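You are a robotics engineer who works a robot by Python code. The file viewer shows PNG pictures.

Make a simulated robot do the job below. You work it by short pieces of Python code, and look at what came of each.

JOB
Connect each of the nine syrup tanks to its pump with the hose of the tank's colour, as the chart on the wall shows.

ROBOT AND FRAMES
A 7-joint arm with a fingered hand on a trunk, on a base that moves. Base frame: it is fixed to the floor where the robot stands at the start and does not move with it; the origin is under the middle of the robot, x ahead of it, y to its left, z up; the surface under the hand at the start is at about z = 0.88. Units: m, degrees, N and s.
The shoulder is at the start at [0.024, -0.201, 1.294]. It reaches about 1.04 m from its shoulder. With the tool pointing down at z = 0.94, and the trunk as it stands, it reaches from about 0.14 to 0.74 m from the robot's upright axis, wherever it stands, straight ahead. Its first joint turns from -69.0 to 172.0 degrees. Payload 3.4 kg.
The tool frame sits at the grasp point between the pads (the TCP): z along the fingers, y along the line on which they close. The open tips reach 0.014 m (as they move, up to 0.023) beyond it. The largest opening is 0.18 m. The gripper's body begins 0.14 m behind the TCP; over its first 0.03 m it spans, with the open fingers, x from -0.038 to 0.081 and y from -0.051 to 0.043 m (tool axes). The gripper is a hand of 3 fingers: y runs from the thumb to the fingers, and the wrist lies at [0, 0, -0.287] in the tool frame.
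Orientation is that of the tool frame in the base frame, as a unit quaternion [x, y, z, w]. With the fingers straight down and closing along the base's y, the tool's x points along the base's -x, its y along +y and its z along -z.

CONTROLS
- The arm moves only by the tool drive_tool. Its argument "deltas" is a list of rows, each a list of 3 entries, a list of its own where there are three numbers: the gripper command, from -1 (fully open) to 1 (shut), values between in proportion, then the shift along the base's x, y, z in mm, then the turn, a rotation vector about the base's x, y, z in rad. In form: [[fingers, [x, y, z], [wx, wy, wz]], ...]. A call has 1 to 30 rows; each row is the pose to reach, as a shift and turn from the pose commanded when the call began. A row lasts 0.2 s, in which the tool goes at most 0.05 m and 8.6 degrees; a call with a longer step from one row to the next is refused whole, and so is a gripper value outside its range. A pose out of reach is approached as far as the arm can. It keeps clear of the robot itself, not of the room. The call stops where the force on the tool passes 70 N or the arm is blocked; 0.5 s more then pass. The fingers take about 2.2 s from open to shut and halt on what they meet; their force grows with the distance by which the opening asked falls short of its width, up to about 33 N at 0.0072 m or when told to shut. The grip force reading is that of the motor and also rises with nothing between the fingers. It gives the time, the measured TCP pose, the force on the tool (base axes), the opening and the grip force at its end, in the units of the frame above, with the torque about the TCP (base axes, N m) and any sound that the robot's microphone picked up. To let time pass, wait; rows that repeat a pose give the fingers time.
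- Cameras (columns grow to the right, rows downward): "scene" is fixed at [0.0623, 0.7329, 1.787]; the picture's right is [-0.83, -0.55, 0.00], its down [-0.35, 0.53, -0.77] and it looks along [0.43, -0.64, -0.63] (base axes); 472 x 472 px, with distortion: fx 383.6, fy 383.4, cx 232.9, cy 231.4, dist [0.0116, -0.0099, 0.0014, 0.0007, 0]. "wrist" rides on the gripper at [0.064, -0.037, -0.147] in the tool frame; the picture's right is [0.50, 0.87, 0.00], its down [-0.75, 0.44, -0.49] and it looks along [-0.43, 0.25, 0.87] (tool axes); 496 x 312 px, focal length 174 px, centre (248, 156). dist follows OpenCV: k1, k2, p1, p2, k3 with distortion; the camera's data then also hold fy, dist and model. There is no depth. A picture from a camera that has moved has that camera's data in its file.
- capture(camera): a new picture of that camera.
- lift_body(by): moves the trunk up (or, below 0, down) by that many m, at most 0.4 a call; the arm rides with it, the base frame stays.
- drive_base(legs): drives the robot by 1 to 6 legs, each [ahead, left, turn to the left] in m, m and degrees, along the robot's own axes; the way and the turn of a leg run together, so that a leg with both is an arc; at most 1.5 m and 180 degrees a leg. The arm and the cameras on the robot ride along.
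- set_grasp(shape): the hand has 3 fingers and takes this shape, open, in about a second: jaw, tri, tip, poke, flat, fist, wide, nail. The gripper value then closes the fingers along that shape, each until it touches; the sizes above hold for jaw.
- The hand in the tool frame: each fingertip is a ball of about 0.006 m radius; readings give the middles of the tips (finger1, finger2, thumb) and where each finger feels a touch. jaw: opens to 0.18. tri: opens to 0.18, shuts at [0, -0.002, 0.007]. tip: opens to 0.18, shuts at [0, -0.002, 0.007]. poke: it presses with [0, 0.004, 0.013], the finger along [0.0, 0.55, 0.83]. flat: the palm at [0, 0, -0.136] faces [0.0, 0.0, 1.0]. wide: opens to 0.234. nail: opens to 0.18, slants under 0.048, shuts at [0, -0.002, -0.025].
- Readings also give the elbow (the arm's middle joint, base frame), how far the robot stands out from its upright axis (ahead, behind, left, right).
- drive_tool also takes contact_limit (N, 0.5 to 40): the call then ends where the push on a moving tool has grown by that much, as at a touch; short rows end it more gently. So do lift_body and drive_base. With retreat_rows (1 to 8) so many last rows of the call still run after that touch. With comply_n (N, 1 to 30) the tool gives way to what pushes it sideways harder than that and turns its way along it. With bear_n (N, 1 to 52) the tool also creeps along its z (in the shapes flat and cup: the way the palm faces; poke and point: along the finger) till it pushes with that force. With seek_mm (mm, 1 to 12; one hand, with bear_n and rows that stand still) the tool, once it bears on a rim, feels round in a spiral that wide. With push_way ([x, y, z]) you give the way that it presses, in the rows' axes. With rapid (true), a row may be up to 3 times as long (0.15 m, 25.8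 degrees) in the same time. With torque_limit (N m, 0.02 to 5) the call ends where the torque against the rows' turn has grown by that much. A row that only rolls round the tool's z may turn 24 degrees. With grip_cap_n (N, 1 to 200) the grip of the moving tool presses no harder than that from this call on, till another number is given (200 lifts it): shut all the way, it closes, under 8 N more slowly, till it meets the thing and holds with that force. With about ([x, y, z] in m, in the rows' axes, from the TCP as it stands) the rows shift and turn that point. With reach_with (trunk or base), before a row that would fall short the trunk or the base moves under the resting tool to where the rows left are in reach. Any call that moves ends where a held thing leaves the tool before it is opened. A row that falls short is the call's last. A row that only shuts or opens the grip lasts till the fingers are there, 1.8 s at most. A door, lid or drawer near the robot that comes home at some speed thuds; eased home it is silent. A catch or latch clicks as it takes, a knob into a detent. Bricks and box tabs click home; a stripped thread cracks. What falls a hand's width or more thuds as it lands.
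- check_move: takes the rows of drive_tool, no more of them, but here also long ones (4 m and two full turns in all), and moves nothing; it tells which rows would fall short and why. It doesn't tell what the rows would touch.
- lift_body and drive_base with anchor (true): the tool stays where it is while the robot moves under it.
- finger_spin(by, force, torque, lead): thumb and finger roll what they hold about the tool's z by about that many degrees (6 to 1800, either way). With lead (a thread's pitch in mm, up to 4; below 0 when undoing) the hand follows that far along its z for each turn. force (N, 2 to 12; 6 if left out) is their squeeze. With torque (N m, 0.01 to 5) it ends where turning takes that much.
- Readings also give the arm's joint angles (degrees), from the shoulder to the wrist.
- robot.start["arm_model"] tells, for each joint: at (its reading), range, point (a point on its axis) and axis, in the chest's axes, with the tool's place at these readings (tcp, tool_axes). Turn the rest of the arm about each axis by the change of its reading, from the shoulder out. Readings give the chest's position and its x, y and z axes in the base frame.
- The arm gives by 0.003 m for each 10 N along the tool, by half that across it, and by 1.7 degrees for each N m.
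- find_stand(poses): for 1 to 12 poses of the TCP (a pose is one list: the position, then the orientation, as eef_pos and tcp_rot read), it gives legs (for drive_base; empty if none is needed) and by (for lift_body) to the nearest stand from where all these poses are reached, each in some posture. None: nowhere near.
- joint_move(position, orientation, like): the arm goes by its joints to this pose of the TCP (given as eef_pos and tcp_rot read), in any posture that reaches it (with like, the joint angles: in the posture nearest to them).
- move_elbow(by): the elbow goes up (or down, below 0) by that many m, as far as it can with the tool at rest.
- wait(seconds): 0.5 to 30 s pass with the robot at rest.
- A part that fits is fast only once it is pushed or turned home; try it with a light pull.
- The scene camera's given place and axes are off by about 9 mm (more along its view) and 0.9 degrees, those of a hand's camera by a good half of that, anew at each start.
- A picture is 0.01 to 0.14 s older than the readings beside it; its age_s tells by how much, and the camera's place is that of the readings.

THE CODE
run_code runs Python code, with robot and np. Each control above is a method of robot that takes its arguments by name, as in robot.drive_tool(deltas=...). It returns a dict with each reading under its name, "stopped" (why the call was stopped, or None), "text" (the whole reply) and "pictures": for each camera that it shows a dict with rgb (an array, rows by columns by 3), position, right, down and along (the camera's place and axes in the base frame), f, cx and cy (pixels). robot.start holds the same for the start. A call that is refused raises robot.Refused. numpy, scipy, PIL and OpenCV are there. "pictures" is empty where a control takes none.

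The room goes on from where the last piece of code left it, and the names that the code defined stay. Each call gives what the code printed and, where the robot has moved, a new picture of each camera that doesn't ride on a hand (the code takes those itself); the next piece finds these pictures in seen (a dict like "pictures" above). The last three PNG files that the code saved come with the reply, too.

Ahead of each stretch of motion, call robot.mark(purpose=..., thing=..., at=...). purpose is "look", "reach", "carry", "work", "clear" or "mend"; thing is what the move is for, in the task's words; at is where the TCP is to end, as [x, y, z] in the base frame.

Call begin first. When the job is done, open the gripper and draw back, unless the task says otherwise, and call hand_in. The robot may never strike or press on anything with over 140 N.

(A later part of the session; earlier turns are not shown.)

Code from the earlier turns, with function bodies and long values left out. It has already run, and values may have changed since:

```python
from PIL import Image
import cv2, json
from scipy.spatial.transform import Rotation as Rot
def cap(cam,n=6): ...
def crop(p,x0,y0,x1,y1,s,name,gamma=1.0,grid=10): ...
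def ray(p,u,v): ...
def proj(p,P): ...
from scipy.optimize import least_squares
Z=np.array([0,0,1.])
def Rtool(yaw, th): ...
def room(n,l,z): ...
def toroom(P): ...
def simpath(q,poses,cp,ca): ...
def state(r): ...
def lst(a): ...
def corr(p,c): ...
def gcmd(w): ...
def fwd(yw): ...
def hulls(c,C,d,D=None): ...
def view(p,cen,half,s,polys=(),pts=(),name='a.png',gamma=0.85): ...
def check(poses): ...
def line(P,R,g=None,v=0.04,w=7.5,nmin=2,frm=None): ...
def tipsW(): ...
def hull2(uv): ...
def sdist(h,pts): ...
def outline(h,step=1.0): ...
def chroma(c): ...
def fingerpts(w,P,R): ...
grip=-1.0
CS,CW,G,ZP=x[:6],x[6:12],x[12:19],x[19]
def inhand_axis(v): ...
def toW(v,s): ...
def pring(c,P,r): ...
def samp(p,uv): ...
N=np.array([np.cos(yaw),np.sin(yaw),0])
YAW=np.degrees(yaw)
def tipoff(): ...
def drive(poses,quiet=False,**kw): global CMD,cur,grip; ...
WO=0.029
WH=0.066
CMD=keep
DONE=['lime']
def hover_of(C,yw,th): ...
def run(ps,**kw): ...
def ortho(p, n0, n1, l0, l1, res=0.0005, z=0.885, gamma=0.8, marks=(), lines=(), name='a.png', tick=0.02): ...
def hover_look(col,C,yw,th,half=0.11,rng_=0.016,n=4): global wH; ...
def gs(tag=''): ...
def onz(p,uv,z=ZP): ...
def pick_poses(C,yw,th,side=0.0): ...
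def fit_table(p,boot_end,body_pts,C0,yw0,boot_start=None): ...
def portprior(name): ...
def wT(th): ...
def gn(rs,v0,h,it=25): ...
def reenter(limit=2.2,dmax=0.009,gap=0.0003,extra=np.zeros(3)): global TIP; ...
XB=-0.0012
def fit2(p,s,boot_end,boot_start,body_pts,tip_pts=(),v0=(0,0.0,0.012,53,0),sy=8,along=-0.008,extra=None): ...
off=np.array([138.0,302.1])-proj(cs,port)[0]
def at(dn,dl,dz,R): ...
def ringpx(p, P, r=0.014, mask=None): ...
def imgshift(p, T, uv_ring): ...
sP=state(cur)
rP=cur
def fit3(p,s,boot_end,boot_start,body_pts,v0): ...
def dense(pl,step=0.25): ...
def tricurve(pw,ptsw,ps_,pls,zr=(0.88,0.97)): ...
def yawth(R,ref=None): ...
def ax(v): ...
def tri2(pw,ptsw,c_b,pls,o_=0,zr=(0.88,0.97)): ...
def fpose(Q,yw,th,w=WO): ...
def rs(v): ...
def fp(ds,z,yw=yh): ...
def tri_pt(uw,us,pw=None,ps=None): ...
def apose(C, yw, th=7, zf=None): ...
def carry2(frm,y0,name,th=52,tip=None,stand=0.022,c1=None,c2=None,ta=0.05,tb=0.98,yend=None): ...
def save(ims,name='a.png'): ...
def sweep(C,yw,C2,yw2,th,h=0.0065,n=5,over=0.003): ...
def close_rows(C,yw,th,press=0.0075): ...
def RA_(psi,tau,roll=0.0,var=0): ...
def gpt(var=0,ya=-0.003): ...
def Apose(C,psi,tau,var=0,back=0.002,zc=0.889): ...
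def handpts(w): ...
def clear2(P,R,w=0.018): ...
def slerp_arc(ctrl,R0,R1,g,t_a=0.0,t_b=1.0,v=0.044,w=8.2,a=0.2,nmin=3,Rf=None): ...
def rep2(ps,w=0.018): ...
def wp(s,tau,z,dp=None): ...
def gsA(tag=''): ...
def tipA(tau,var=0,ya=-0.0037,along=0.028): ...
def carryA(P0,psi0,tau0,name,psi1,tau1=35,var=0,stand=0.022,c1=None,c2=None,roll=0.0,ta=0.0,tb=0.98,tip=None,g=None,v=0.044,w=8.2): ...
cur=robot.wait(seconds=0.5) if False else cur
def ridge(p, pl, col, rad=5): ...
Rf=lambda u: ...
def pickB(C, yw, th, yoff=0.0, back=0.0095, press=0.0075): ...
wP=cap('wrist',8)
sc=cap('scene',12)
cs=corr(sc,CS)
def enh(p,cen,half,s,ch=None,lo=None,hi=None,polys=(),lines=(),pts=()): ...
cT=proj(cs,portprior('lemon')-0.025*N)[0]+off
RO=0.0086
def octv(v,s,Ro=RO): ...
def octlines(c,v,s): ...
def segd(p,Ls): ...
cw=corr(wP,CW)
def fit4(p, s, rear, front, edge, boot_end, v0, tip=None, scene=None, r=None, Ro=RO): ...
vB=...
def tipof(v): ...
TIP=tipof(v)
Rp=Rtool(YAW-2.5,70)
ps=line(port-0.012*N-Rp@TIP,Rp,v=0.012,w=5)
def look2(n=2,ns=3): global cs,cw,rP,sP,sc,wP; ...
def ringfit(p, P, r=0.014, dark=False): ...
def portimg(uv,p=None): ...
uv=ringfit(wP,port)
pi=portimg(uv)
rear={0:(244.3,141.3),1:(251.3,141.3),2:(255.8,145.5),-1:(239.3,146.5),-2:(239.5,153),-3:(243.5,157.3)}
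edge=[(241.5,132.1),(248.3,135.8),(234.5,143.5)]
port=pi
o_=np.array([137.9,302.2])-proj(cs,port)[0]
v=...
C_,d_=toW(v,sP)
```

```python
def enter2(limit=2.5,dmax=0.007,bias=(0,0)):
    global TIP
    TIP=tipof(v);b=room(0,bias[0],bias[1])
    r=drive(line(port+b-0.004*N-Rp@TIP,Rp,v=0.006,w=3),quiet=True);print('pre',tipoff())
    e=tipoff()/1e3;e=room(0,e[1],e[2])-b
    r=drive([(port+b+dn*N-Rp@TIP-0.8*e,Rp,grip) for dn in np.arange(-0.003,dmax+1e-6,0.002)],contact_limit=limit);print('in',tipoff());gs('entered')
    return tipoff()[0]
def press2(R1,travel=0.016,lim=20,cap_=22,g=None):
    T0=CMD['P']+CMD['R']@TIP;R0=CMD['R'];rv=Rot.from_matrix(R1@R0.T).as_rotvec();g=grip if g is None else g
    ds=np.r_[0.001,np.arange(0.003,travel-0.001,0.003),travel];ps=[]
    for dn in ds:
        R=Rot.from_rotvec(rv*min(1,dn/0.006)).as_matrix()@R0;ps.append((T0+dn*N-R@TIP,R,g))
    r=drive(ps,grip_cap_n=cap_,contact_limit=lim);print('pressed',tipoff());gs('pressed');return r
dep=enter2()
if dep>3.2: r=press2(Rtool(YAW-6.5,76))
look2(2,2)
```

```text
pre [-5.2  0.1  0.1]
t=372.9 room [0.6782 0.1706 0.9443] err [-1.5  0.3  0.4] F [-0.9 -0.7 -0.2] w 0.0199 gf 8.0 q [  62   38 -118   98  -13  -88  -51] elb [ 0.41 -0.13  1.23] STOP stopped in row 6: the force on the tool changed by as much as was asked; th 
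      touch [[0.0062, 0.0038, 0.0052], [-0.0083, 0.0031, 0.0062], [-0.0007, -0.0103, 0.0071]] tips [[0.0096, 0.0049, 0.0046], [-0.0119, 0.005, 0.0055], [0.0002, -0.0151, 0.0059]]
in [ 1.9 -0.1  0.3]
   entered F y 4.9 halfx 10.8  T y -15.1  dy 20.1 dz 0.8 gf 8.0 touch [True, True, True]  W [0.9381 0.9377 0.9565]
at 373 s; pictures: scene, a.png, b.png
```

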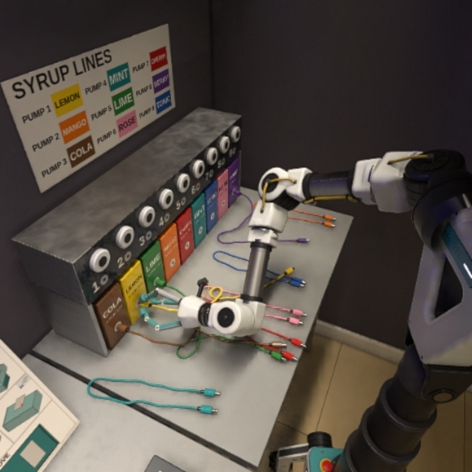

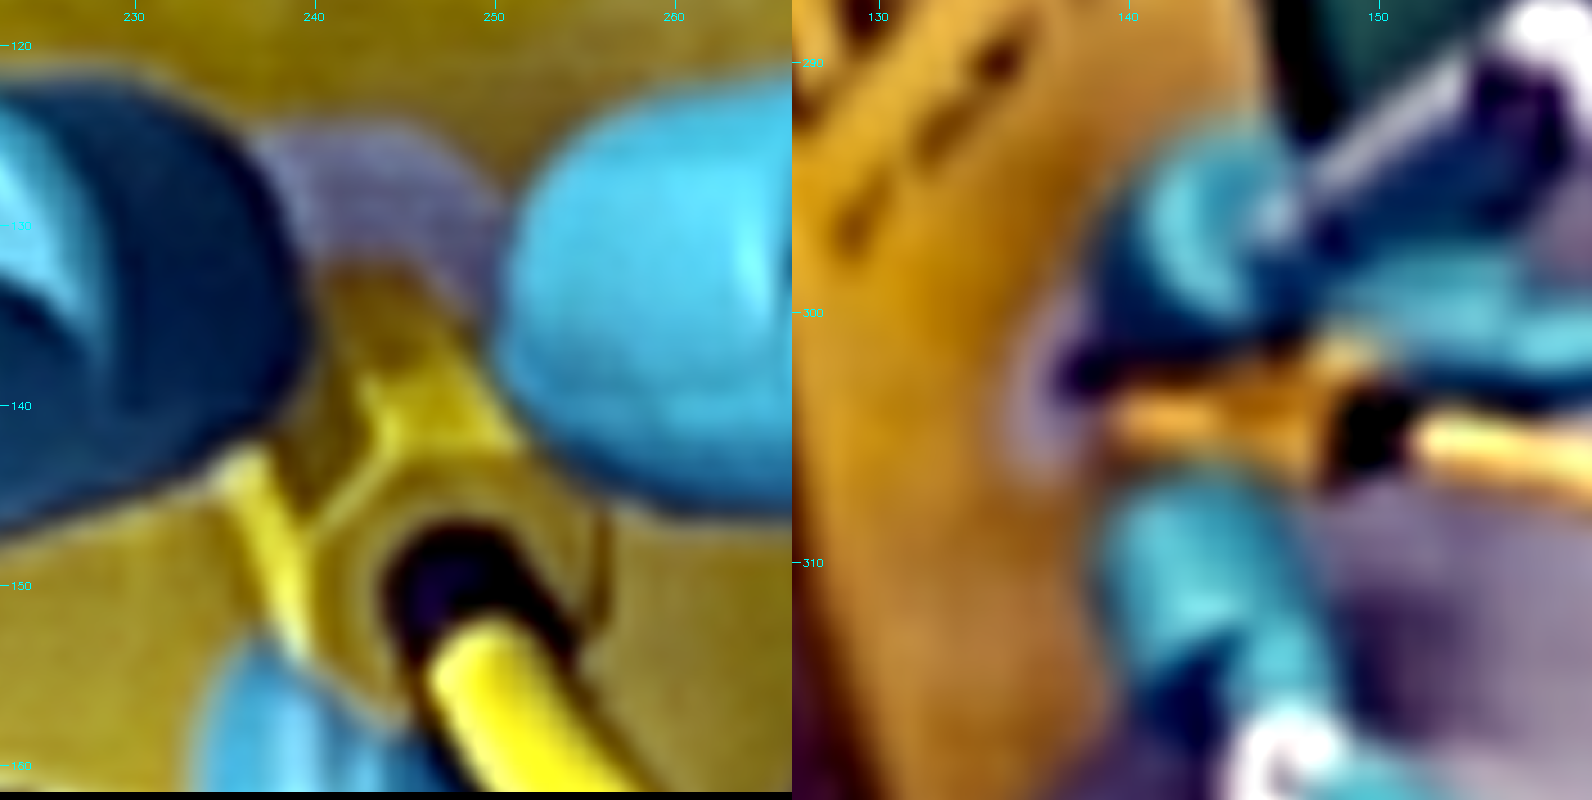

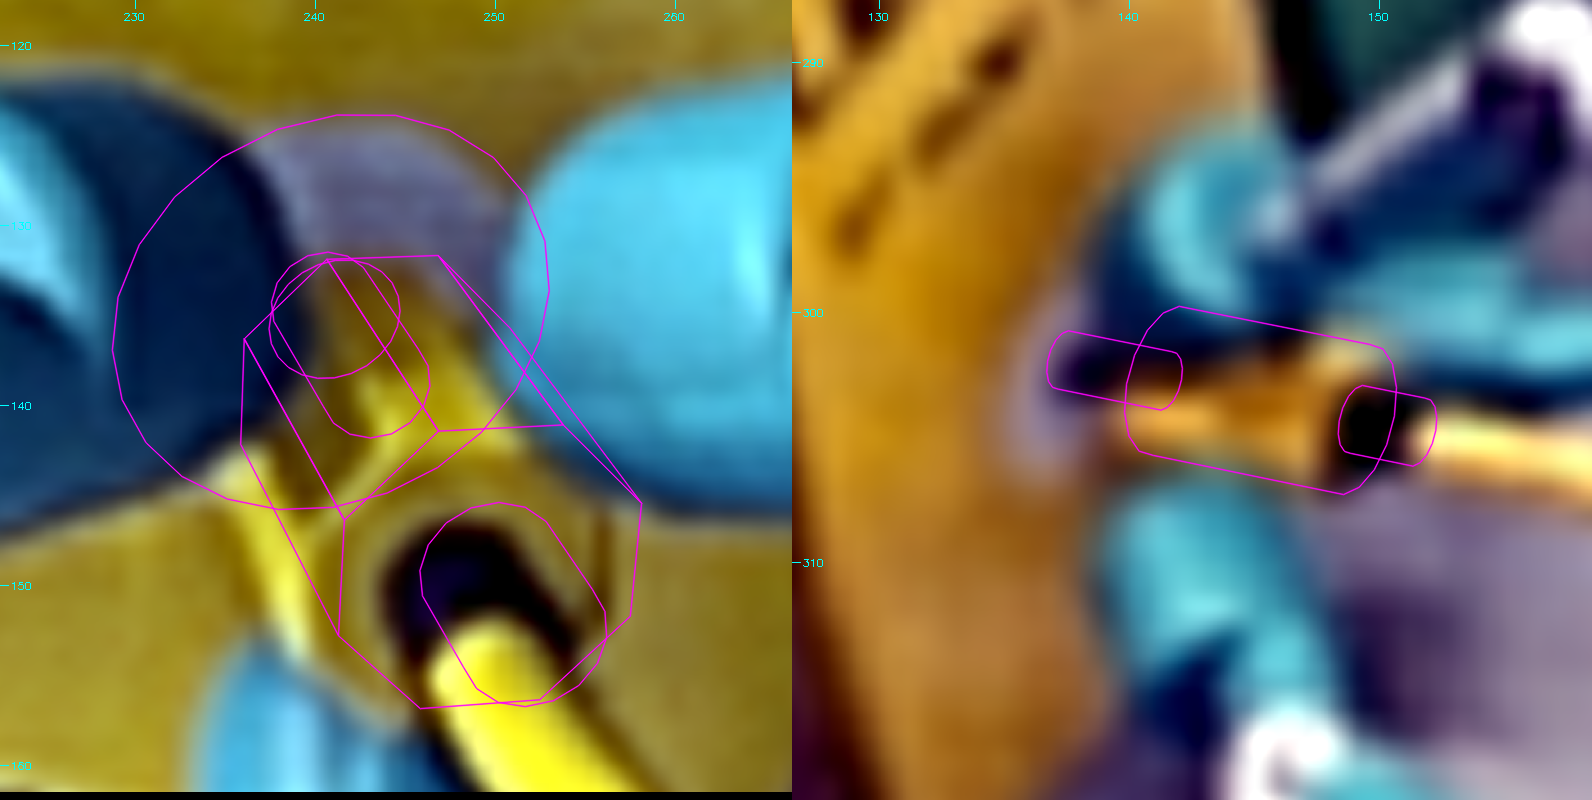

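```python
uv=ringfit(wP,port);pi=portimg(uv);print(toroom(pi-port)*1e3)
rear={0:(244.5,142.2),1:(251.6,142.3),2:(256,146.3),-1:(239.5,147.3),-2:(239.6,153.8),-3:(243.8,158)};edge=[(241.8,132.2),(248.5,136),(234.6,143.5)]
port=pi;o_=np.array([137.9,302.2])-proj(cs,port)[0]
v=fit4(wP,sP,rear,{1:(245.0,132.1)},edge,(249.5,154.8),v,scene=lambda C,d:np.r_[(proj(cs,C-0.0164*d)[0]+o_-[149.8,304.8])/0.5])
C_,d_=toW(v,sP)
save([enh(wP,(245,140),22,18,lines=octlines(cw,v,sP),polys=hulls(cw,C_,d_)[1:]+[pring(cw,port,0.014),pring(cw,port,0.0042)]),enh(sc,proj(cs,port-0.018*N)[0],16,25,polys=[h+o_ for h in hulls(cs,C_,d_)])],'b.png')
for k in ('w17','w18','w20','wb','wP','wF','wH','w2'): print(k,globals()[k].get('age_s'))
```

```text
ring px [239.57 135.29] shift [-1.54  0.01] n 24 rms 0.35
[-0.      0.668   1.6576]
v [-0.0036 -0.003   0.0053 76.1904 -7.7625 16.6405] sd [0.5 0.3 1.1 1.  0.7 1.4] 
res [ 0.3  0.7  0.  -0.3  0.   0.2 -0.   0.3 -0.8 -0.1 -0.  -0.6 -0.   0.1  0.2 -0.7 -0.3  0.6 -0.9  0.3  0.3  1.  -0.6 -0.3  1.4]
along [-4.2 -0.4  3.1] above [-7.5 -7.8 11.6] side [11.6 -9.6  3.1] tip px [238.8 134.4] dir [ 0.99   0.094 -0.107] tip rel [2.6 0.4 0. ]
w17 0.043
w18 0.042
w20 0.025
wb 0.042
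wP 0.025
wF 0.036
wH 0.039
w2 0.037
at 373 s; pictures: b.png
```

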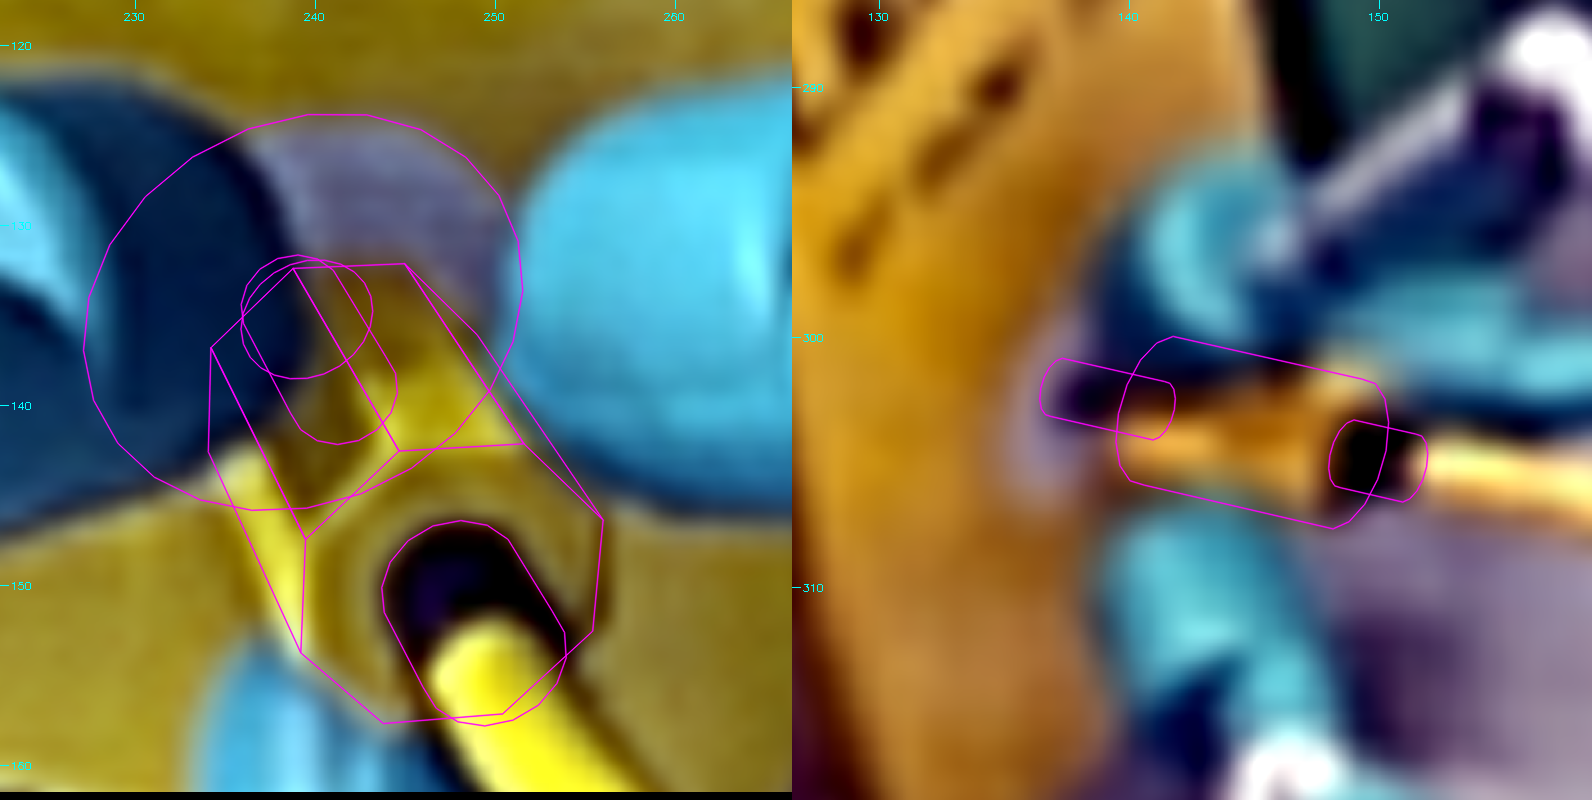

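```python
r=press2(Rtool(YAW-6,75),travel=0.017,lim=19)
look2(2,2)
```

```text
t=374.9 room [0.6897 0.1732 0.9412] err [-6.6  1.   0. ] F [-9.9 -1.3  0.8] w 0.0217 gf 21.9 q [  60   34 -118   92  -14  -91  -49] elb [ 0.41 -0.1   1.21]  HEARD snap
      touch [[0.0065, 0.0033, 0.0038], [-0.0092, 0.0032, 0.0051], [-0.0009, -0.0098, 0.0048]] tips [[0.0088, 0.0044, 0.0035], [-0.012, 0.0049, 0.0045], [-0.0006, -0.0129, 0.0048]]
pressed [13.8 -0.  -1.9]
   pressed F y 4.7 halfx 10.4  T y -12.9  dy 17.6 dz 0.8 gf 21.9 touch [True, True, True]  W [0.9361 0.9352 0.9524]
at 375 s; pictures: scene, a.png, b.png
```

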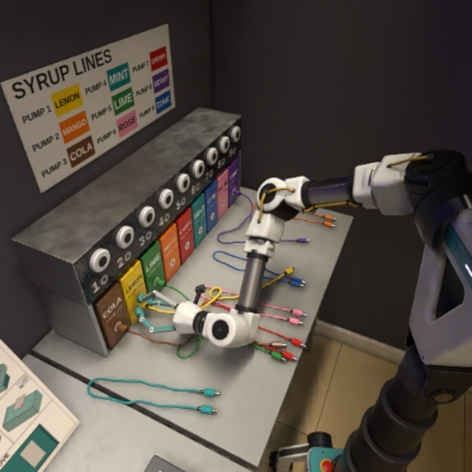

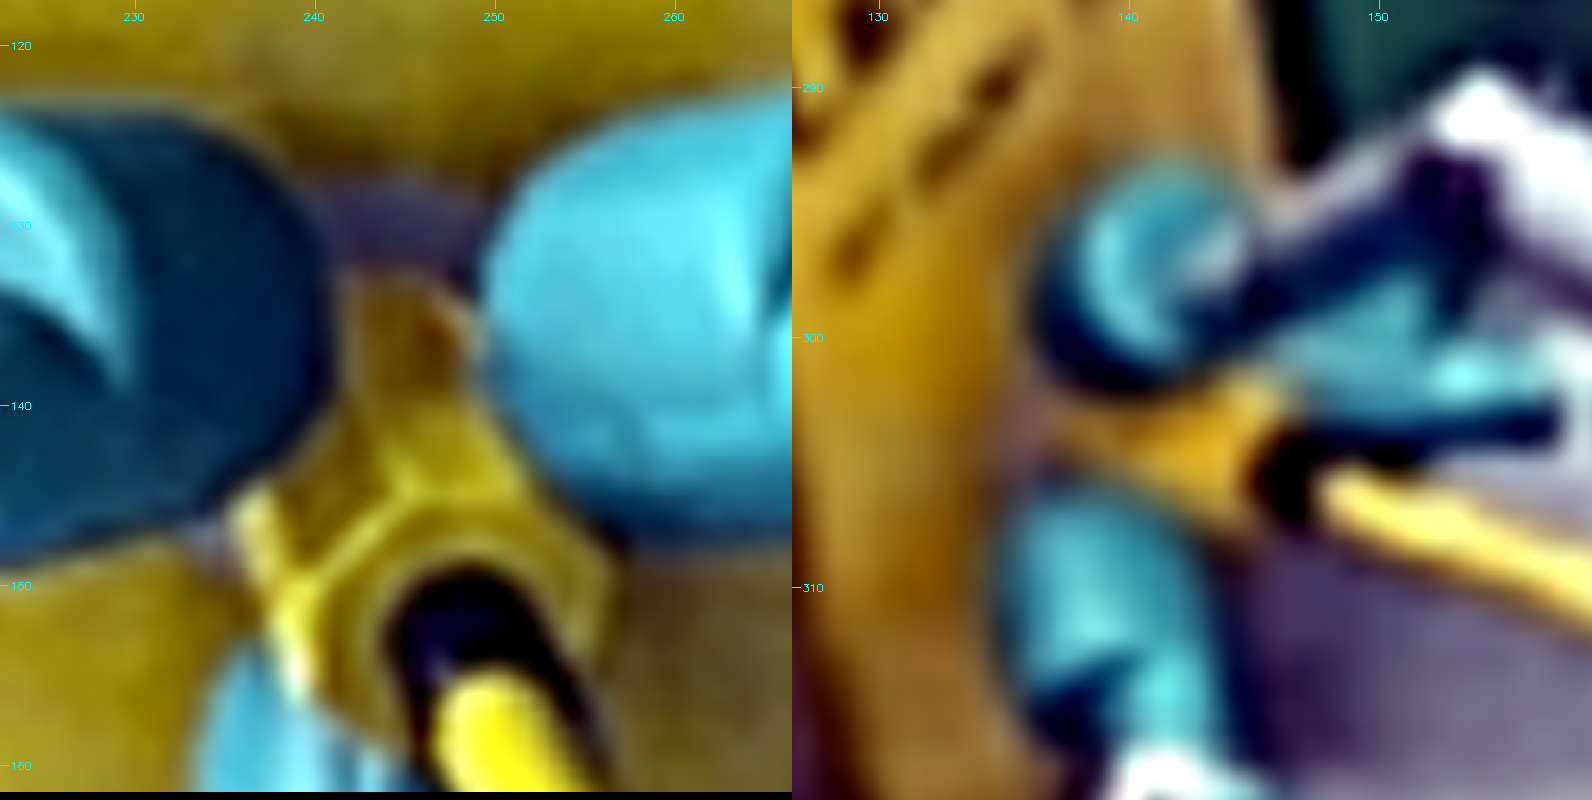

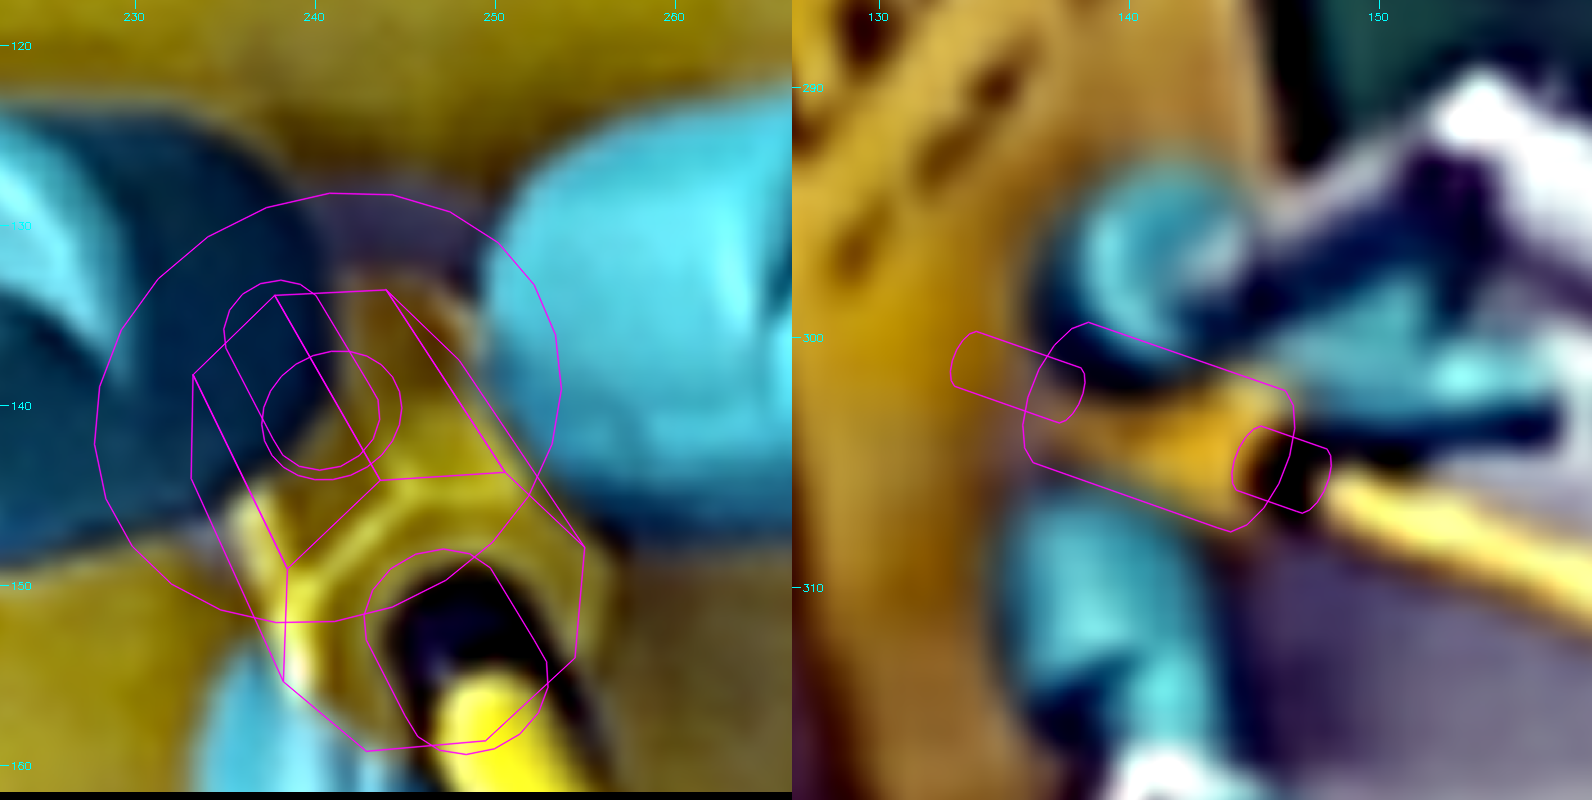

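```python
def pullcheck(d=0.0035):
    s=state(cur);P=CMD['P']+((s['P']-CMD['P'])@N)*N;n0=s['P']@N
    r=drive([(0.5*(P+CMD['P']),CMD['R'],grip),(P-0.001*N,CMD['R'],grip),(P-(d+0.001)*N,CMD['R'],grip),(P-(d+0.001)*N,CMD['R'],grip)],quiet=True)
    F=toroom(np.array(r['ft_force']));print('pull: F',F.round(1),'went back mm',round((n0-state(r)['P']@N)*1e3,1),r.get('heard'),r['stopped']);return F[0]
f=pullcheck(0.005)
w=cap('wrist',1);sc=cap('scene',2);cs=corr(sc,CS)
Image.fromarray(cv2.resize(np.clip(255*(w['rgb']/255)**0.7,0,255).astype(np.uint8),None,fx=2.4,fy=2.4,interpolation=cv2.INTER_CUBIC)).save('w.png')
crop(sc,110,230,320,390,5.5,'b.png',0.8,grid=20);
```

```text
pull: F [ 8.9  0.7 -0.6] went back mm 0.8 None None
at 376 s; pictures: scene, w.png, b.png
```

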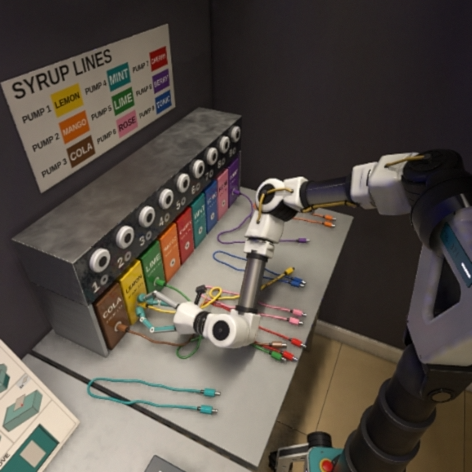

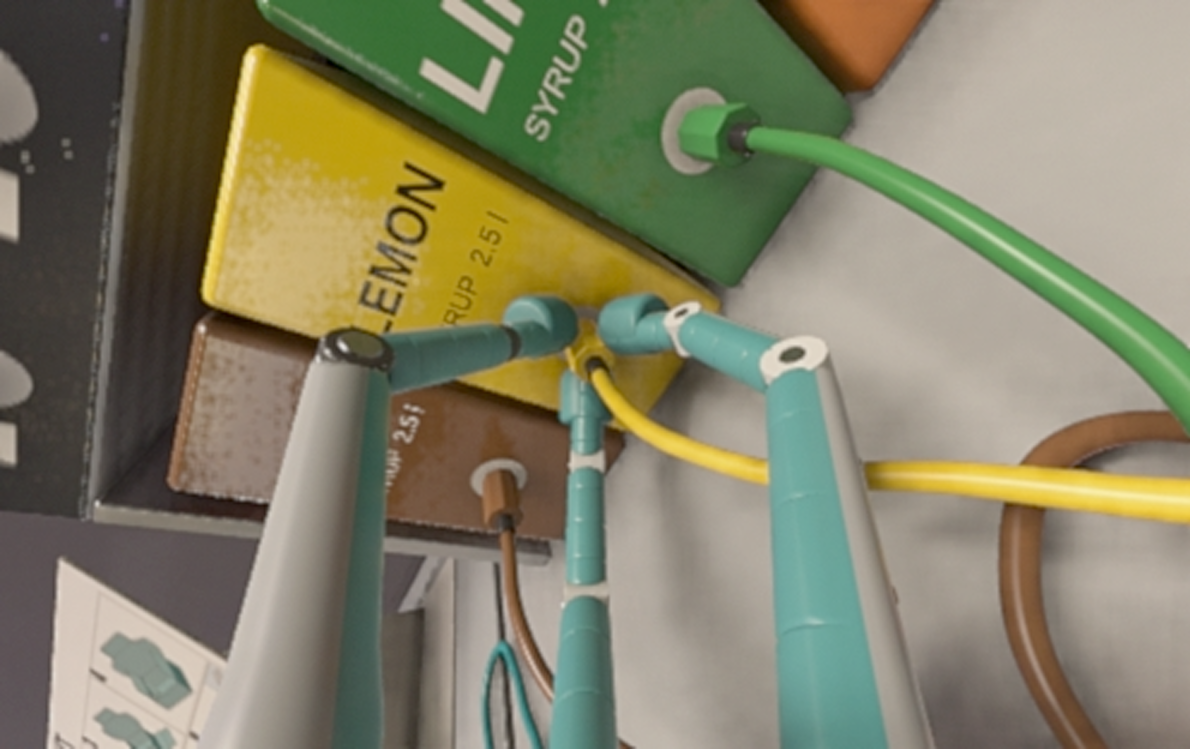

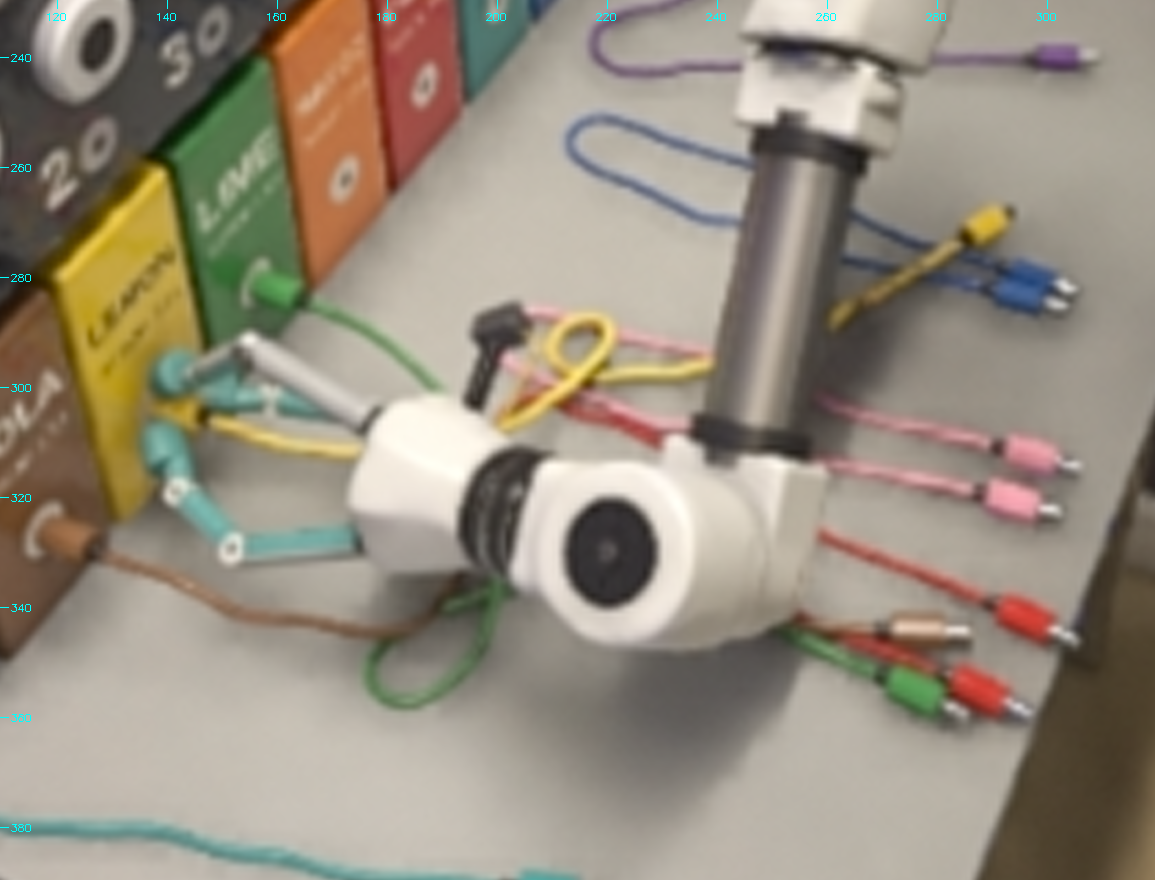

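```python
DONE.append('lemon')
T=onz(sc,np.array([293.3,268.2])-off,0.888);B_=onz(sc,np.array([285,273.3])-off,0.889);d=T-B_;y2=np.degrees(np.arctan2(d[1],d[0]))%360;Cy=T-0.023*fwd(y2);print(toroom(Cy),y2)
def leave(back=0.05,up=0.035):
    s=state(cur);R=CMD['R'];P0=CMD['P']+((s['P']-CMD['P'])@N)*N;g=gcmd(0.034)
    return [(P0,R,grip),(P0,R,g)],P0,R
def reach_from(P0,R0,H,yb,th,y0=None,c1=None,c2=None,ta=0.12,tb=1.0,w0=0.034):
    y,t0=yawth(R0,370 if y0 is None else y0)
    c1=room(-0.07,0,0.10) if c1 is None else c1;c2=room(0,0,0.07) if c2 is None else c2
    Ra=Rtool(y,t0);dR=Rot.from_matrix(R0@Ra.T).as_rotvec()
    Rf=lambda u:Rot.from_rotvec(dR*max(0,1-2*u)).as_matrix()@Rtool(y+(yb-y)*u,t0+(th-t0)*min(1,1.6*u))
    return slerp_arc([P0,P0+c1,H+c2,H],R0,Rf(1),lambda t:gcmd(w0+(WH-w0)*np.clip((t-0.15)/0.4,0,1)),ta,tb,v=0.046,w=8.4,a=0.15,Rf=Rf)
pre,P0,R0=leave();H2,R2=hover_of(Cy,y2,47)
ps=pre+reach_from(P0,R0,H2+0.005*Z,y2,47);rep2(ps,0.034)
P,R=pick_poses(Cy,y2,47)
car=carry2(dict(P=P-0.0075*Z,R=R,g=grip),y2,1,c1=room(0.0,0.03,0.20),c2=room(-0.16,-0.06,0.0),th=52)
allp=ps[2::3]+[ps[-1],(P-0.0075*Z,R,grip)]+car[1::2]+[car[-1]];print(len(car),len(allp),check(allp))
for P_,R_,g_ in car[::3]+car[-1:]: print(toroom(P_).round(3),np.round(yawth(R_,330)),clear2(P_,R_).round(3))
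```

```text
[ 0.3753 -0.1744  0.888 ] 253.25391631765785
rows 21 clear face/head/table/wall [-0.001  0.125  0.036  0.473] | every row is in reach
18 19 would fall short: row 12, 13, 14, 15, 16, 17, 18, 19 (row 12: the arm would meet the robot's body; short by 0.075 m and 15.0 degrees; another posture of the arm reaches the last pose; with reach_with the robot looks for a place from which the rows are in reach)
fingertips at the last pose, as now bent (base frame): [[0.603, 0.353, 1.122], [0.6, 0.374, 1.122], [0.612, 0.363, 1.135]]
[ 0.379 -0.165  0.899] [253.  47.] [0.181 0.171 0.002 0.469]
[ 0.389 -0.126  0.982] [269.  48.] [0.225 0.205 0.085 0.507]
[ 0.421 -0.035  1.053] [293.  49.] [0.243 0.24  0.156 0.598]
[0.474 0.076 1.097] [317.  50.] [0.216 0.201 0.2   0.712]
[0.544 0.183 1.12 ] [342.  51.] [0.143 0.126 0.223 0.797]
[0.626 0.255 1.128] [365.  52.] [0.06  0.044 0.23  0.826]
[0.649 0.266 1.128] [369.  52.] [0.038 0.021 0.231 0.831]
at 376 s; pictures: scene
```

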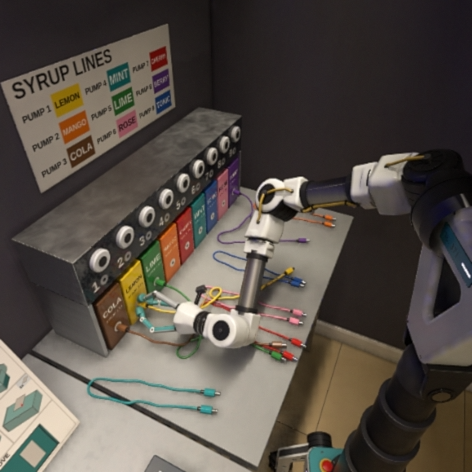

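```python
pickp=[ps[8],ps[14],ps[-1],(P-0.0075*Z,R,grip)]
def short(t): return t.split('\nfingertips')[0][:230]
for c1,c2,ta,tb in [((0.06,0.0,0.14),(-0.10,-0.10,-0.04),0.05,0.98),((0.08,0.0,0.14),(-0.08,-0.15,-0.03),0.0,0.8),((0.08,0.05,0.12),(-0.10,-0.08,-0.06),0.25,0.98),((0.03,0.0,0.14),(-0.12,-0.2,-0.03),0.0,0.65)]:
    car=carry2(dict(P=P-0.0075*Z,R=R,g=grip),y2,1,c1=room(*c1),c2=room(*c2),th=52,ta=ta,tb=tb)
    print(c1,c2,ta,tb,len(car),short(check(pickp+car[-26:])))
```

```text
(0.06, 0.0, 0.14) (-0.1, -0.1, -0.04) 0.05 0.98 18 every row is in reach
(0.08, 0.0, 0.14) (-0.08, -0.15, -0.03) 0.0 0.8 21 would fall short: row 9 (row 9: the arm would meet the robot's body; short by 0.027 m and 8.0 degrees; another posture of the arm reaches the last pose; with reach_with the robot looks for a place from which the rows are in reach)
(0.08, 0.05, 0.12) (-0.1, -0.08, -0.06) 0.25 0.98 23 every row is in reach
(0.03, 0.0, 0.14) (-0.12, -0.2, -0.03) 0.0 0.65 25 would fall short: row 8 (row 8: the arm would meet the robot's body; short by 0.014 m and 6.0 degrees; another posture of the arm reaches the last pose; with reach_with the robot looks for a place from which the rows are in reach)
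at 376 s; pictures: scene
```

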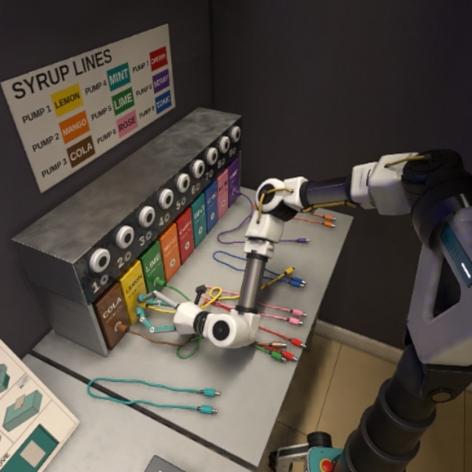

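```python
robot.mark(purpose='clear',thing='yellow hose plug in the lemon tank',at=lst(ps[6][0]))
r=drive(ps[:2],quiet=True)
robot.mark(purpose='reach',thing="yellow hose's other plug",at=lst(ps[-1][0]))
r=run(ps[2:])
sc=cap('scene',3);cs=corr(sc,CS)
a=hover_look('y',Cy,y2,47)
ortho(sc,0.24,0.74,-0.4,0.42,res=0.0008,name='o.png',tick=0.05);
```

```text
t=383.4 room [ 0.3848 -0.155   0.9449] err [0.5 0.4 0.1] F [-1.  -0.2  0.6] w 0.0661 gf 0.0 q [  11  -16   23  101  -69 -115  -87] elb [0.14 0.1  1.03]  
(array([ 0.3977, -0.1173,  0.8881]), np.float64(253.91508881923187), 45) [ 0.3752 -0.1764  0.8881]
at 383 s; pictures: scene, a.png, o.png
```

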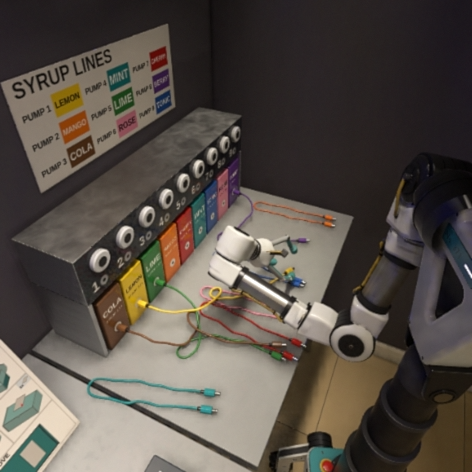

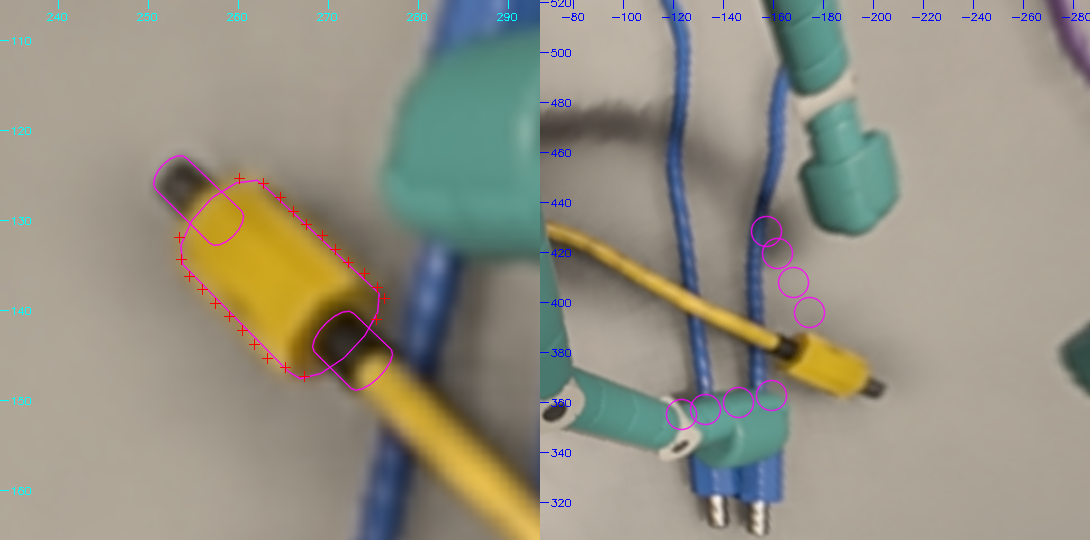

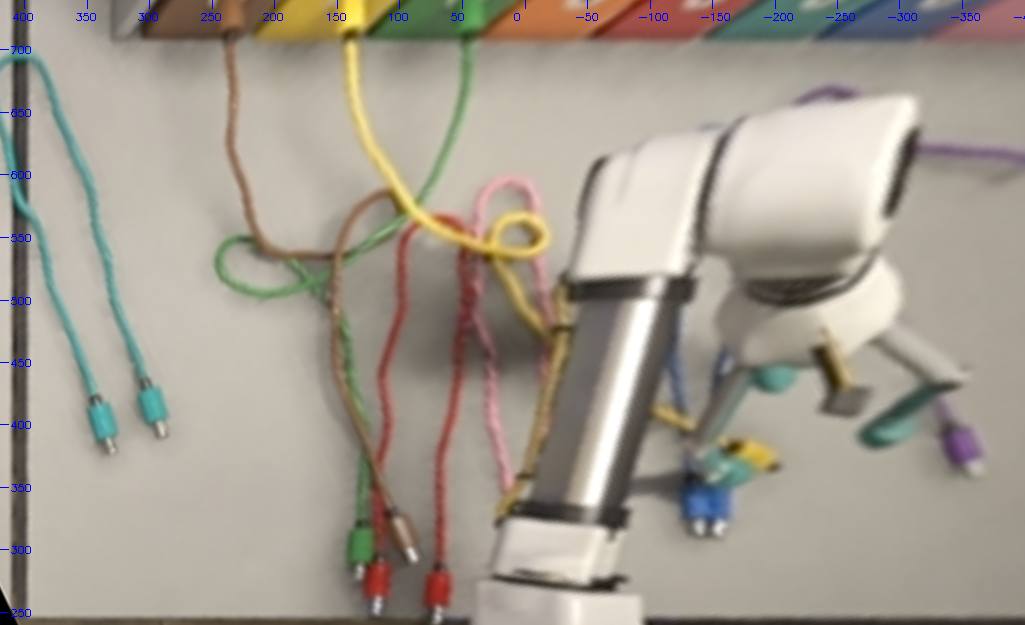

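```python
Cy,y2=a[0],a[1]
def fp2(M,yw,th,z,w=WO):
    # pose that puts the midpoint of the two fingertips at M, at height z
    P,R=fpose(np.r_[M[:2],z],yw,th,w);return P,R,gcmd(w)
lf=fwd(y2+90);C2=Cy+0.042*lf-0.001*fwd(y2);y2b=y2+14
M0=Cy+0.003*fwd(y2);M1=C2-0.0095*fwd(y2b)
A0=fp2(M0,y2,32,0.8935)
ps=slerp_arc([CMD['P'],CMD['P']-0.01*Z,A0[0]+0.025*Z,A0[0]],CMD['R'],A0[1],gcmd(WO),0,0.75,v=0.02,w=5,nmin=5)
for f,th,z in((0.15,33,0.8928),(0.4,36,0.892),(0.68,40,0.891),(0.9,44,0.8895),(1.05,47,0.8885)):
    ps.append(fp2(M0+(M1-M0)*f,y2+(y2b-y2)*f,th,z))
rep2(ps,WO)
cl=close_rows(C2,y2b,47);P,R,g=cl[-1]
for c1,c2,ta,tb in [((0.06,0.0,0.14),(-0.10,-0.10,-0.04),0.05,0.98),((0.03,0.03,0.14),(-0.12,-0.08,-0.04),0.1,0.98),((0.03,0.05,0.12),(-0.13,-0.04,-0.04),0.2,0.98)]:
    car=carry2(dict(P=P,R=R,g=g),y2b,1,c1=room(*c1),c2=room(*c2),th=52,ta=ta,tb=tb)
    print(c1,c2,ta,tb,len(car),short(check([ps[4],cl[-1]]+car[-28:])))
s=state(cur);out=simpath(s['q'],[(p[0],p[1]) for p in ps+car],s['cp'],s['ca']);print([o[0].round(0).tolist() for o in out[::5]],out[-1])
```

```text
rows 11 clear face/head/table/wall [0.179 0.16  0.001 0.438] | every row is in reach
(0.06, 0.0, 0.14) (-0.1, -0.1, -0.04) 0.05 0.98 18 every row is in reach
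(0.03, 0.03, 0.14) (-0.12, -0.08, -0.04) 0.1 0.98 18 every row is in reach
(0.03, 0.05, 0.12) (-0.13, -0.04, -0.04) 0.2 0.98 19 every row is in reach
[[66.0, 2.0, 105.0, 114.0, -54.0, -115.0, -68.0], [83.0, 32.0, 132.0, 98.0, -77.0, -96.0, -88.0], [84.0, 16.0, 122.0, 96.0, -78.0, -88.0, -83.0], [93.0, 3.0, 119.0, 106.0, -81.0, -88.0, -78.0], [106.0, -20.0, 125.0, 95.0, -100.0, -85.0, -76.0], [105.0, -23.0, 130.0, 55.0, -116.0, -94.0, -70.0]] (array([  92.3728,  -10.3294,  112.8622,    7.5313, -103.3812, -109.5937,  -61.1477]), np.float64(7.344778537043926e-08))
at 383 s; pictures: scene
```

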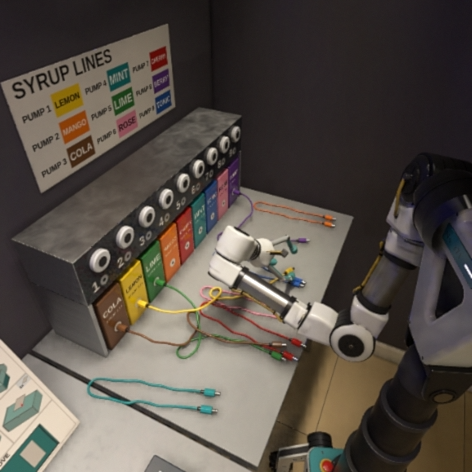

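```python
def Rroll(yaw,th,roll): return Rot.from_rotvec(fwd(yaw)*np.radians(roll)).as_matrix()@Rtool(yaw,th)
car=carry2(dict(P=P,R=R,g=g),y2b,1,c1=room(0.03,0.03,0.14),c2=room(-0.12,-0.08,-0.04),th=52,ta=0.1)
pp=portprior(1)
for yw_,th_,ro in [(YAW,52,0),(YAW,75,0),(YAW,52,35),(YAW,52,-35),(YAW+10,55,-35),(YAW-10,75,0),(YAW,85,0),(YAW,62,-25)]:
    R_=Rroll(yw_,th_,ro);tp=np.array([0,0.002,0.007])+0.033*np.array([0,-np.cos(np.radians(th_)),np.sin(np.radians(th_))]);E=pp+0.016*N-R_@tp;E2=pp+0.011*N-R_@tp
    print(yw_-YAW,th_,ro,clear2(E2,R_,0.015).round(3),short(check([ps[4],cl[-1]]+car+[(E,R_,g)]))[:150])
```

```text
0.0 52 0 [ 0.007 -0.007  0.23   0.831] every row is in reach
0.0 75 0 [0.012 0.005 0.224 0.831] every row is in reach
0.0 52 35 [0.007 0.003 0.217 0.76 ] every row is in reach
0.0 52 -35 [0.007 0.003 0.217 0.883] every row is in reach
9.999999999999998 55 -35 [0.008 0.002 0.216 0.862] every row is in reach
-10.0 75 0 [0.012 0.005 0.224 0.862] every row is in reach
0.0 85 0 [0.015 0.009 0.208 0.831] every row is in reach
0.0 62 -25 [0.009 0.001 0.218 0.869] every row is in reach
at 383 s; pictures: scene
```

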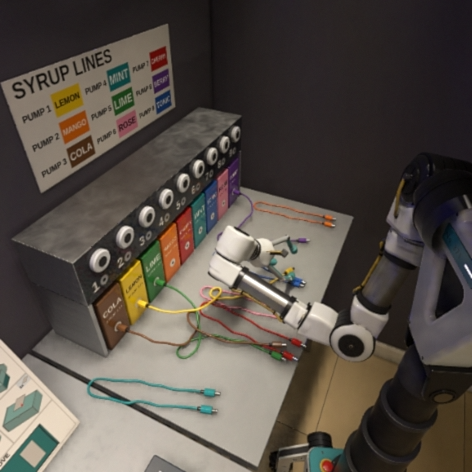

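```python
robot.mark(purpose='reach',thing="yellow hose's other plug",at=lst(ps[-1][0]))
r=drive(ps);print(toroom(tipsW()).round(4))
w=cap('wrist',2);cw=corr(w,CW)
save([view(w,(247,137),30,12,hulls(cw,C2,fwd(y2b)),name=None,gamma=0.7),crop(w,190,90,320,210,6,None,0.7)])
```

```text
t=386.2 room [ 0.4185 -0.1843  0.902 ] err [1.3 1.7 1. ] F [-0.3  0.   0.3] w 0.0293 gf 0.2 q [   5  -14   21  101  -62 -103  -92] elb [0.11 0.07 1.02]  
[[ 0.4008 -0.1791  0.8898]
 [ 0.4364 -0.1842  0.8895]
 [ 0.4153 -0.2035  0.9125]]
at 386 s; pictures: scene, a.png
```

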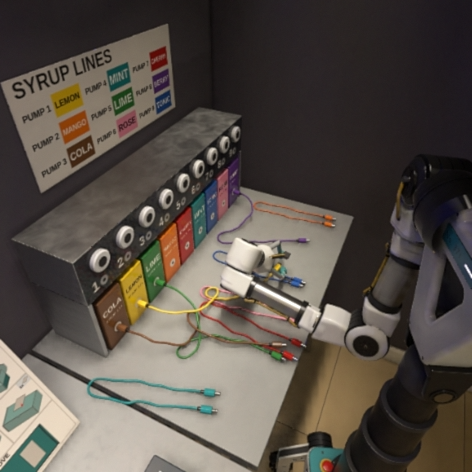

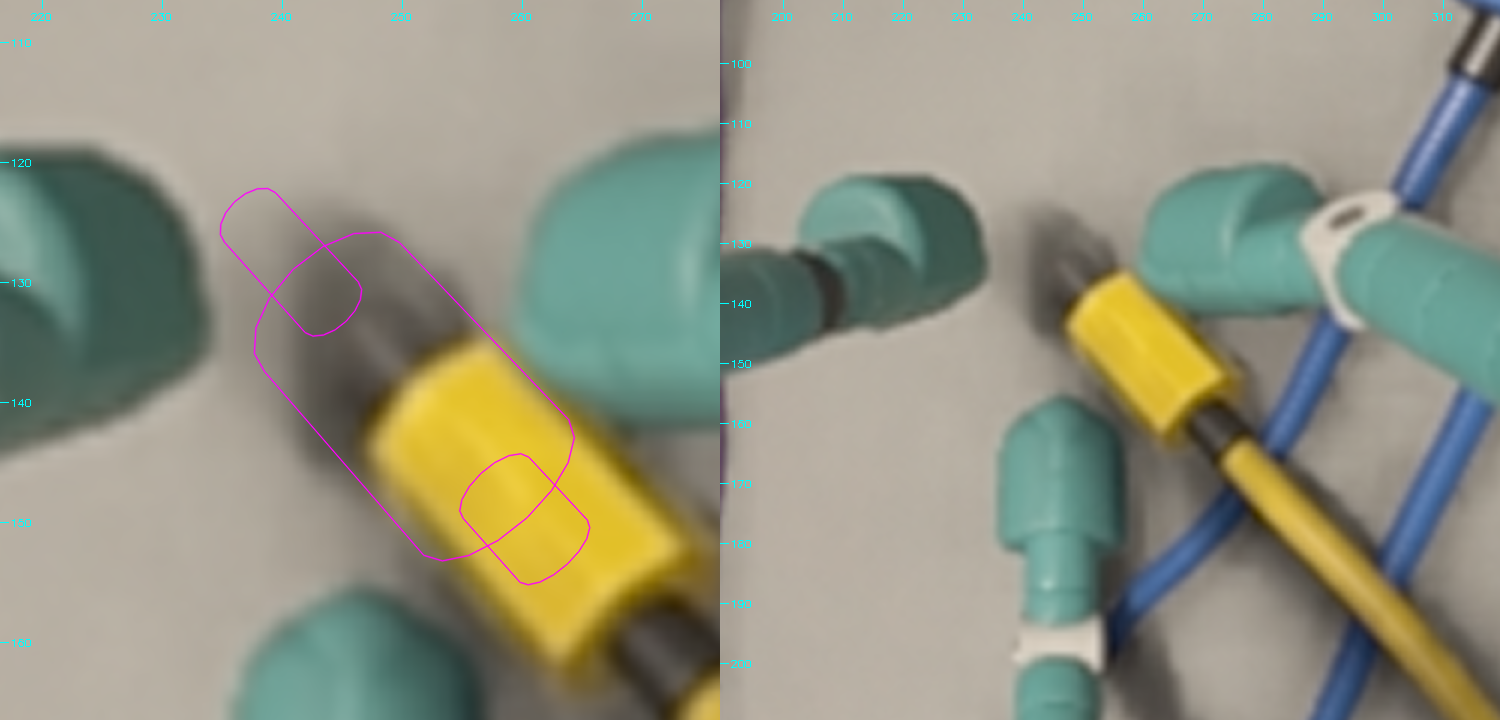

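```python
Cy,y2,im=fit_table(w,(274.8,164.3),[(256.5,134.7),(250,137.5),(247,143.5),(255,153),(263.5,163),(265,143.5),(274.3,152.5)],C2,y2b,boot_start=(269.5,158.3))
app,cl=pickB(Cy,y2,45,yoff=3,back=0.0085)
mk=[(Q,0.007) for Q in fingerpts(WO,*cl[0][:2])[[0,7,14,19,40,47,54,59]]]
save([im,ortho(w,0.34,0.50,-0.24,-0.08,res=0.0003,z=0.883,name=None,tick=0.01,marks=mk)])
```

```text
[ 0.4158 -0.1769  0.8881] 268.2109532191682 [-1.6 -1.8  0.5  1.9  0.3 -2.8 -1.1 -3.  -1.6 -1.3 -1.2]
at 386 s; pictures: a.png
```

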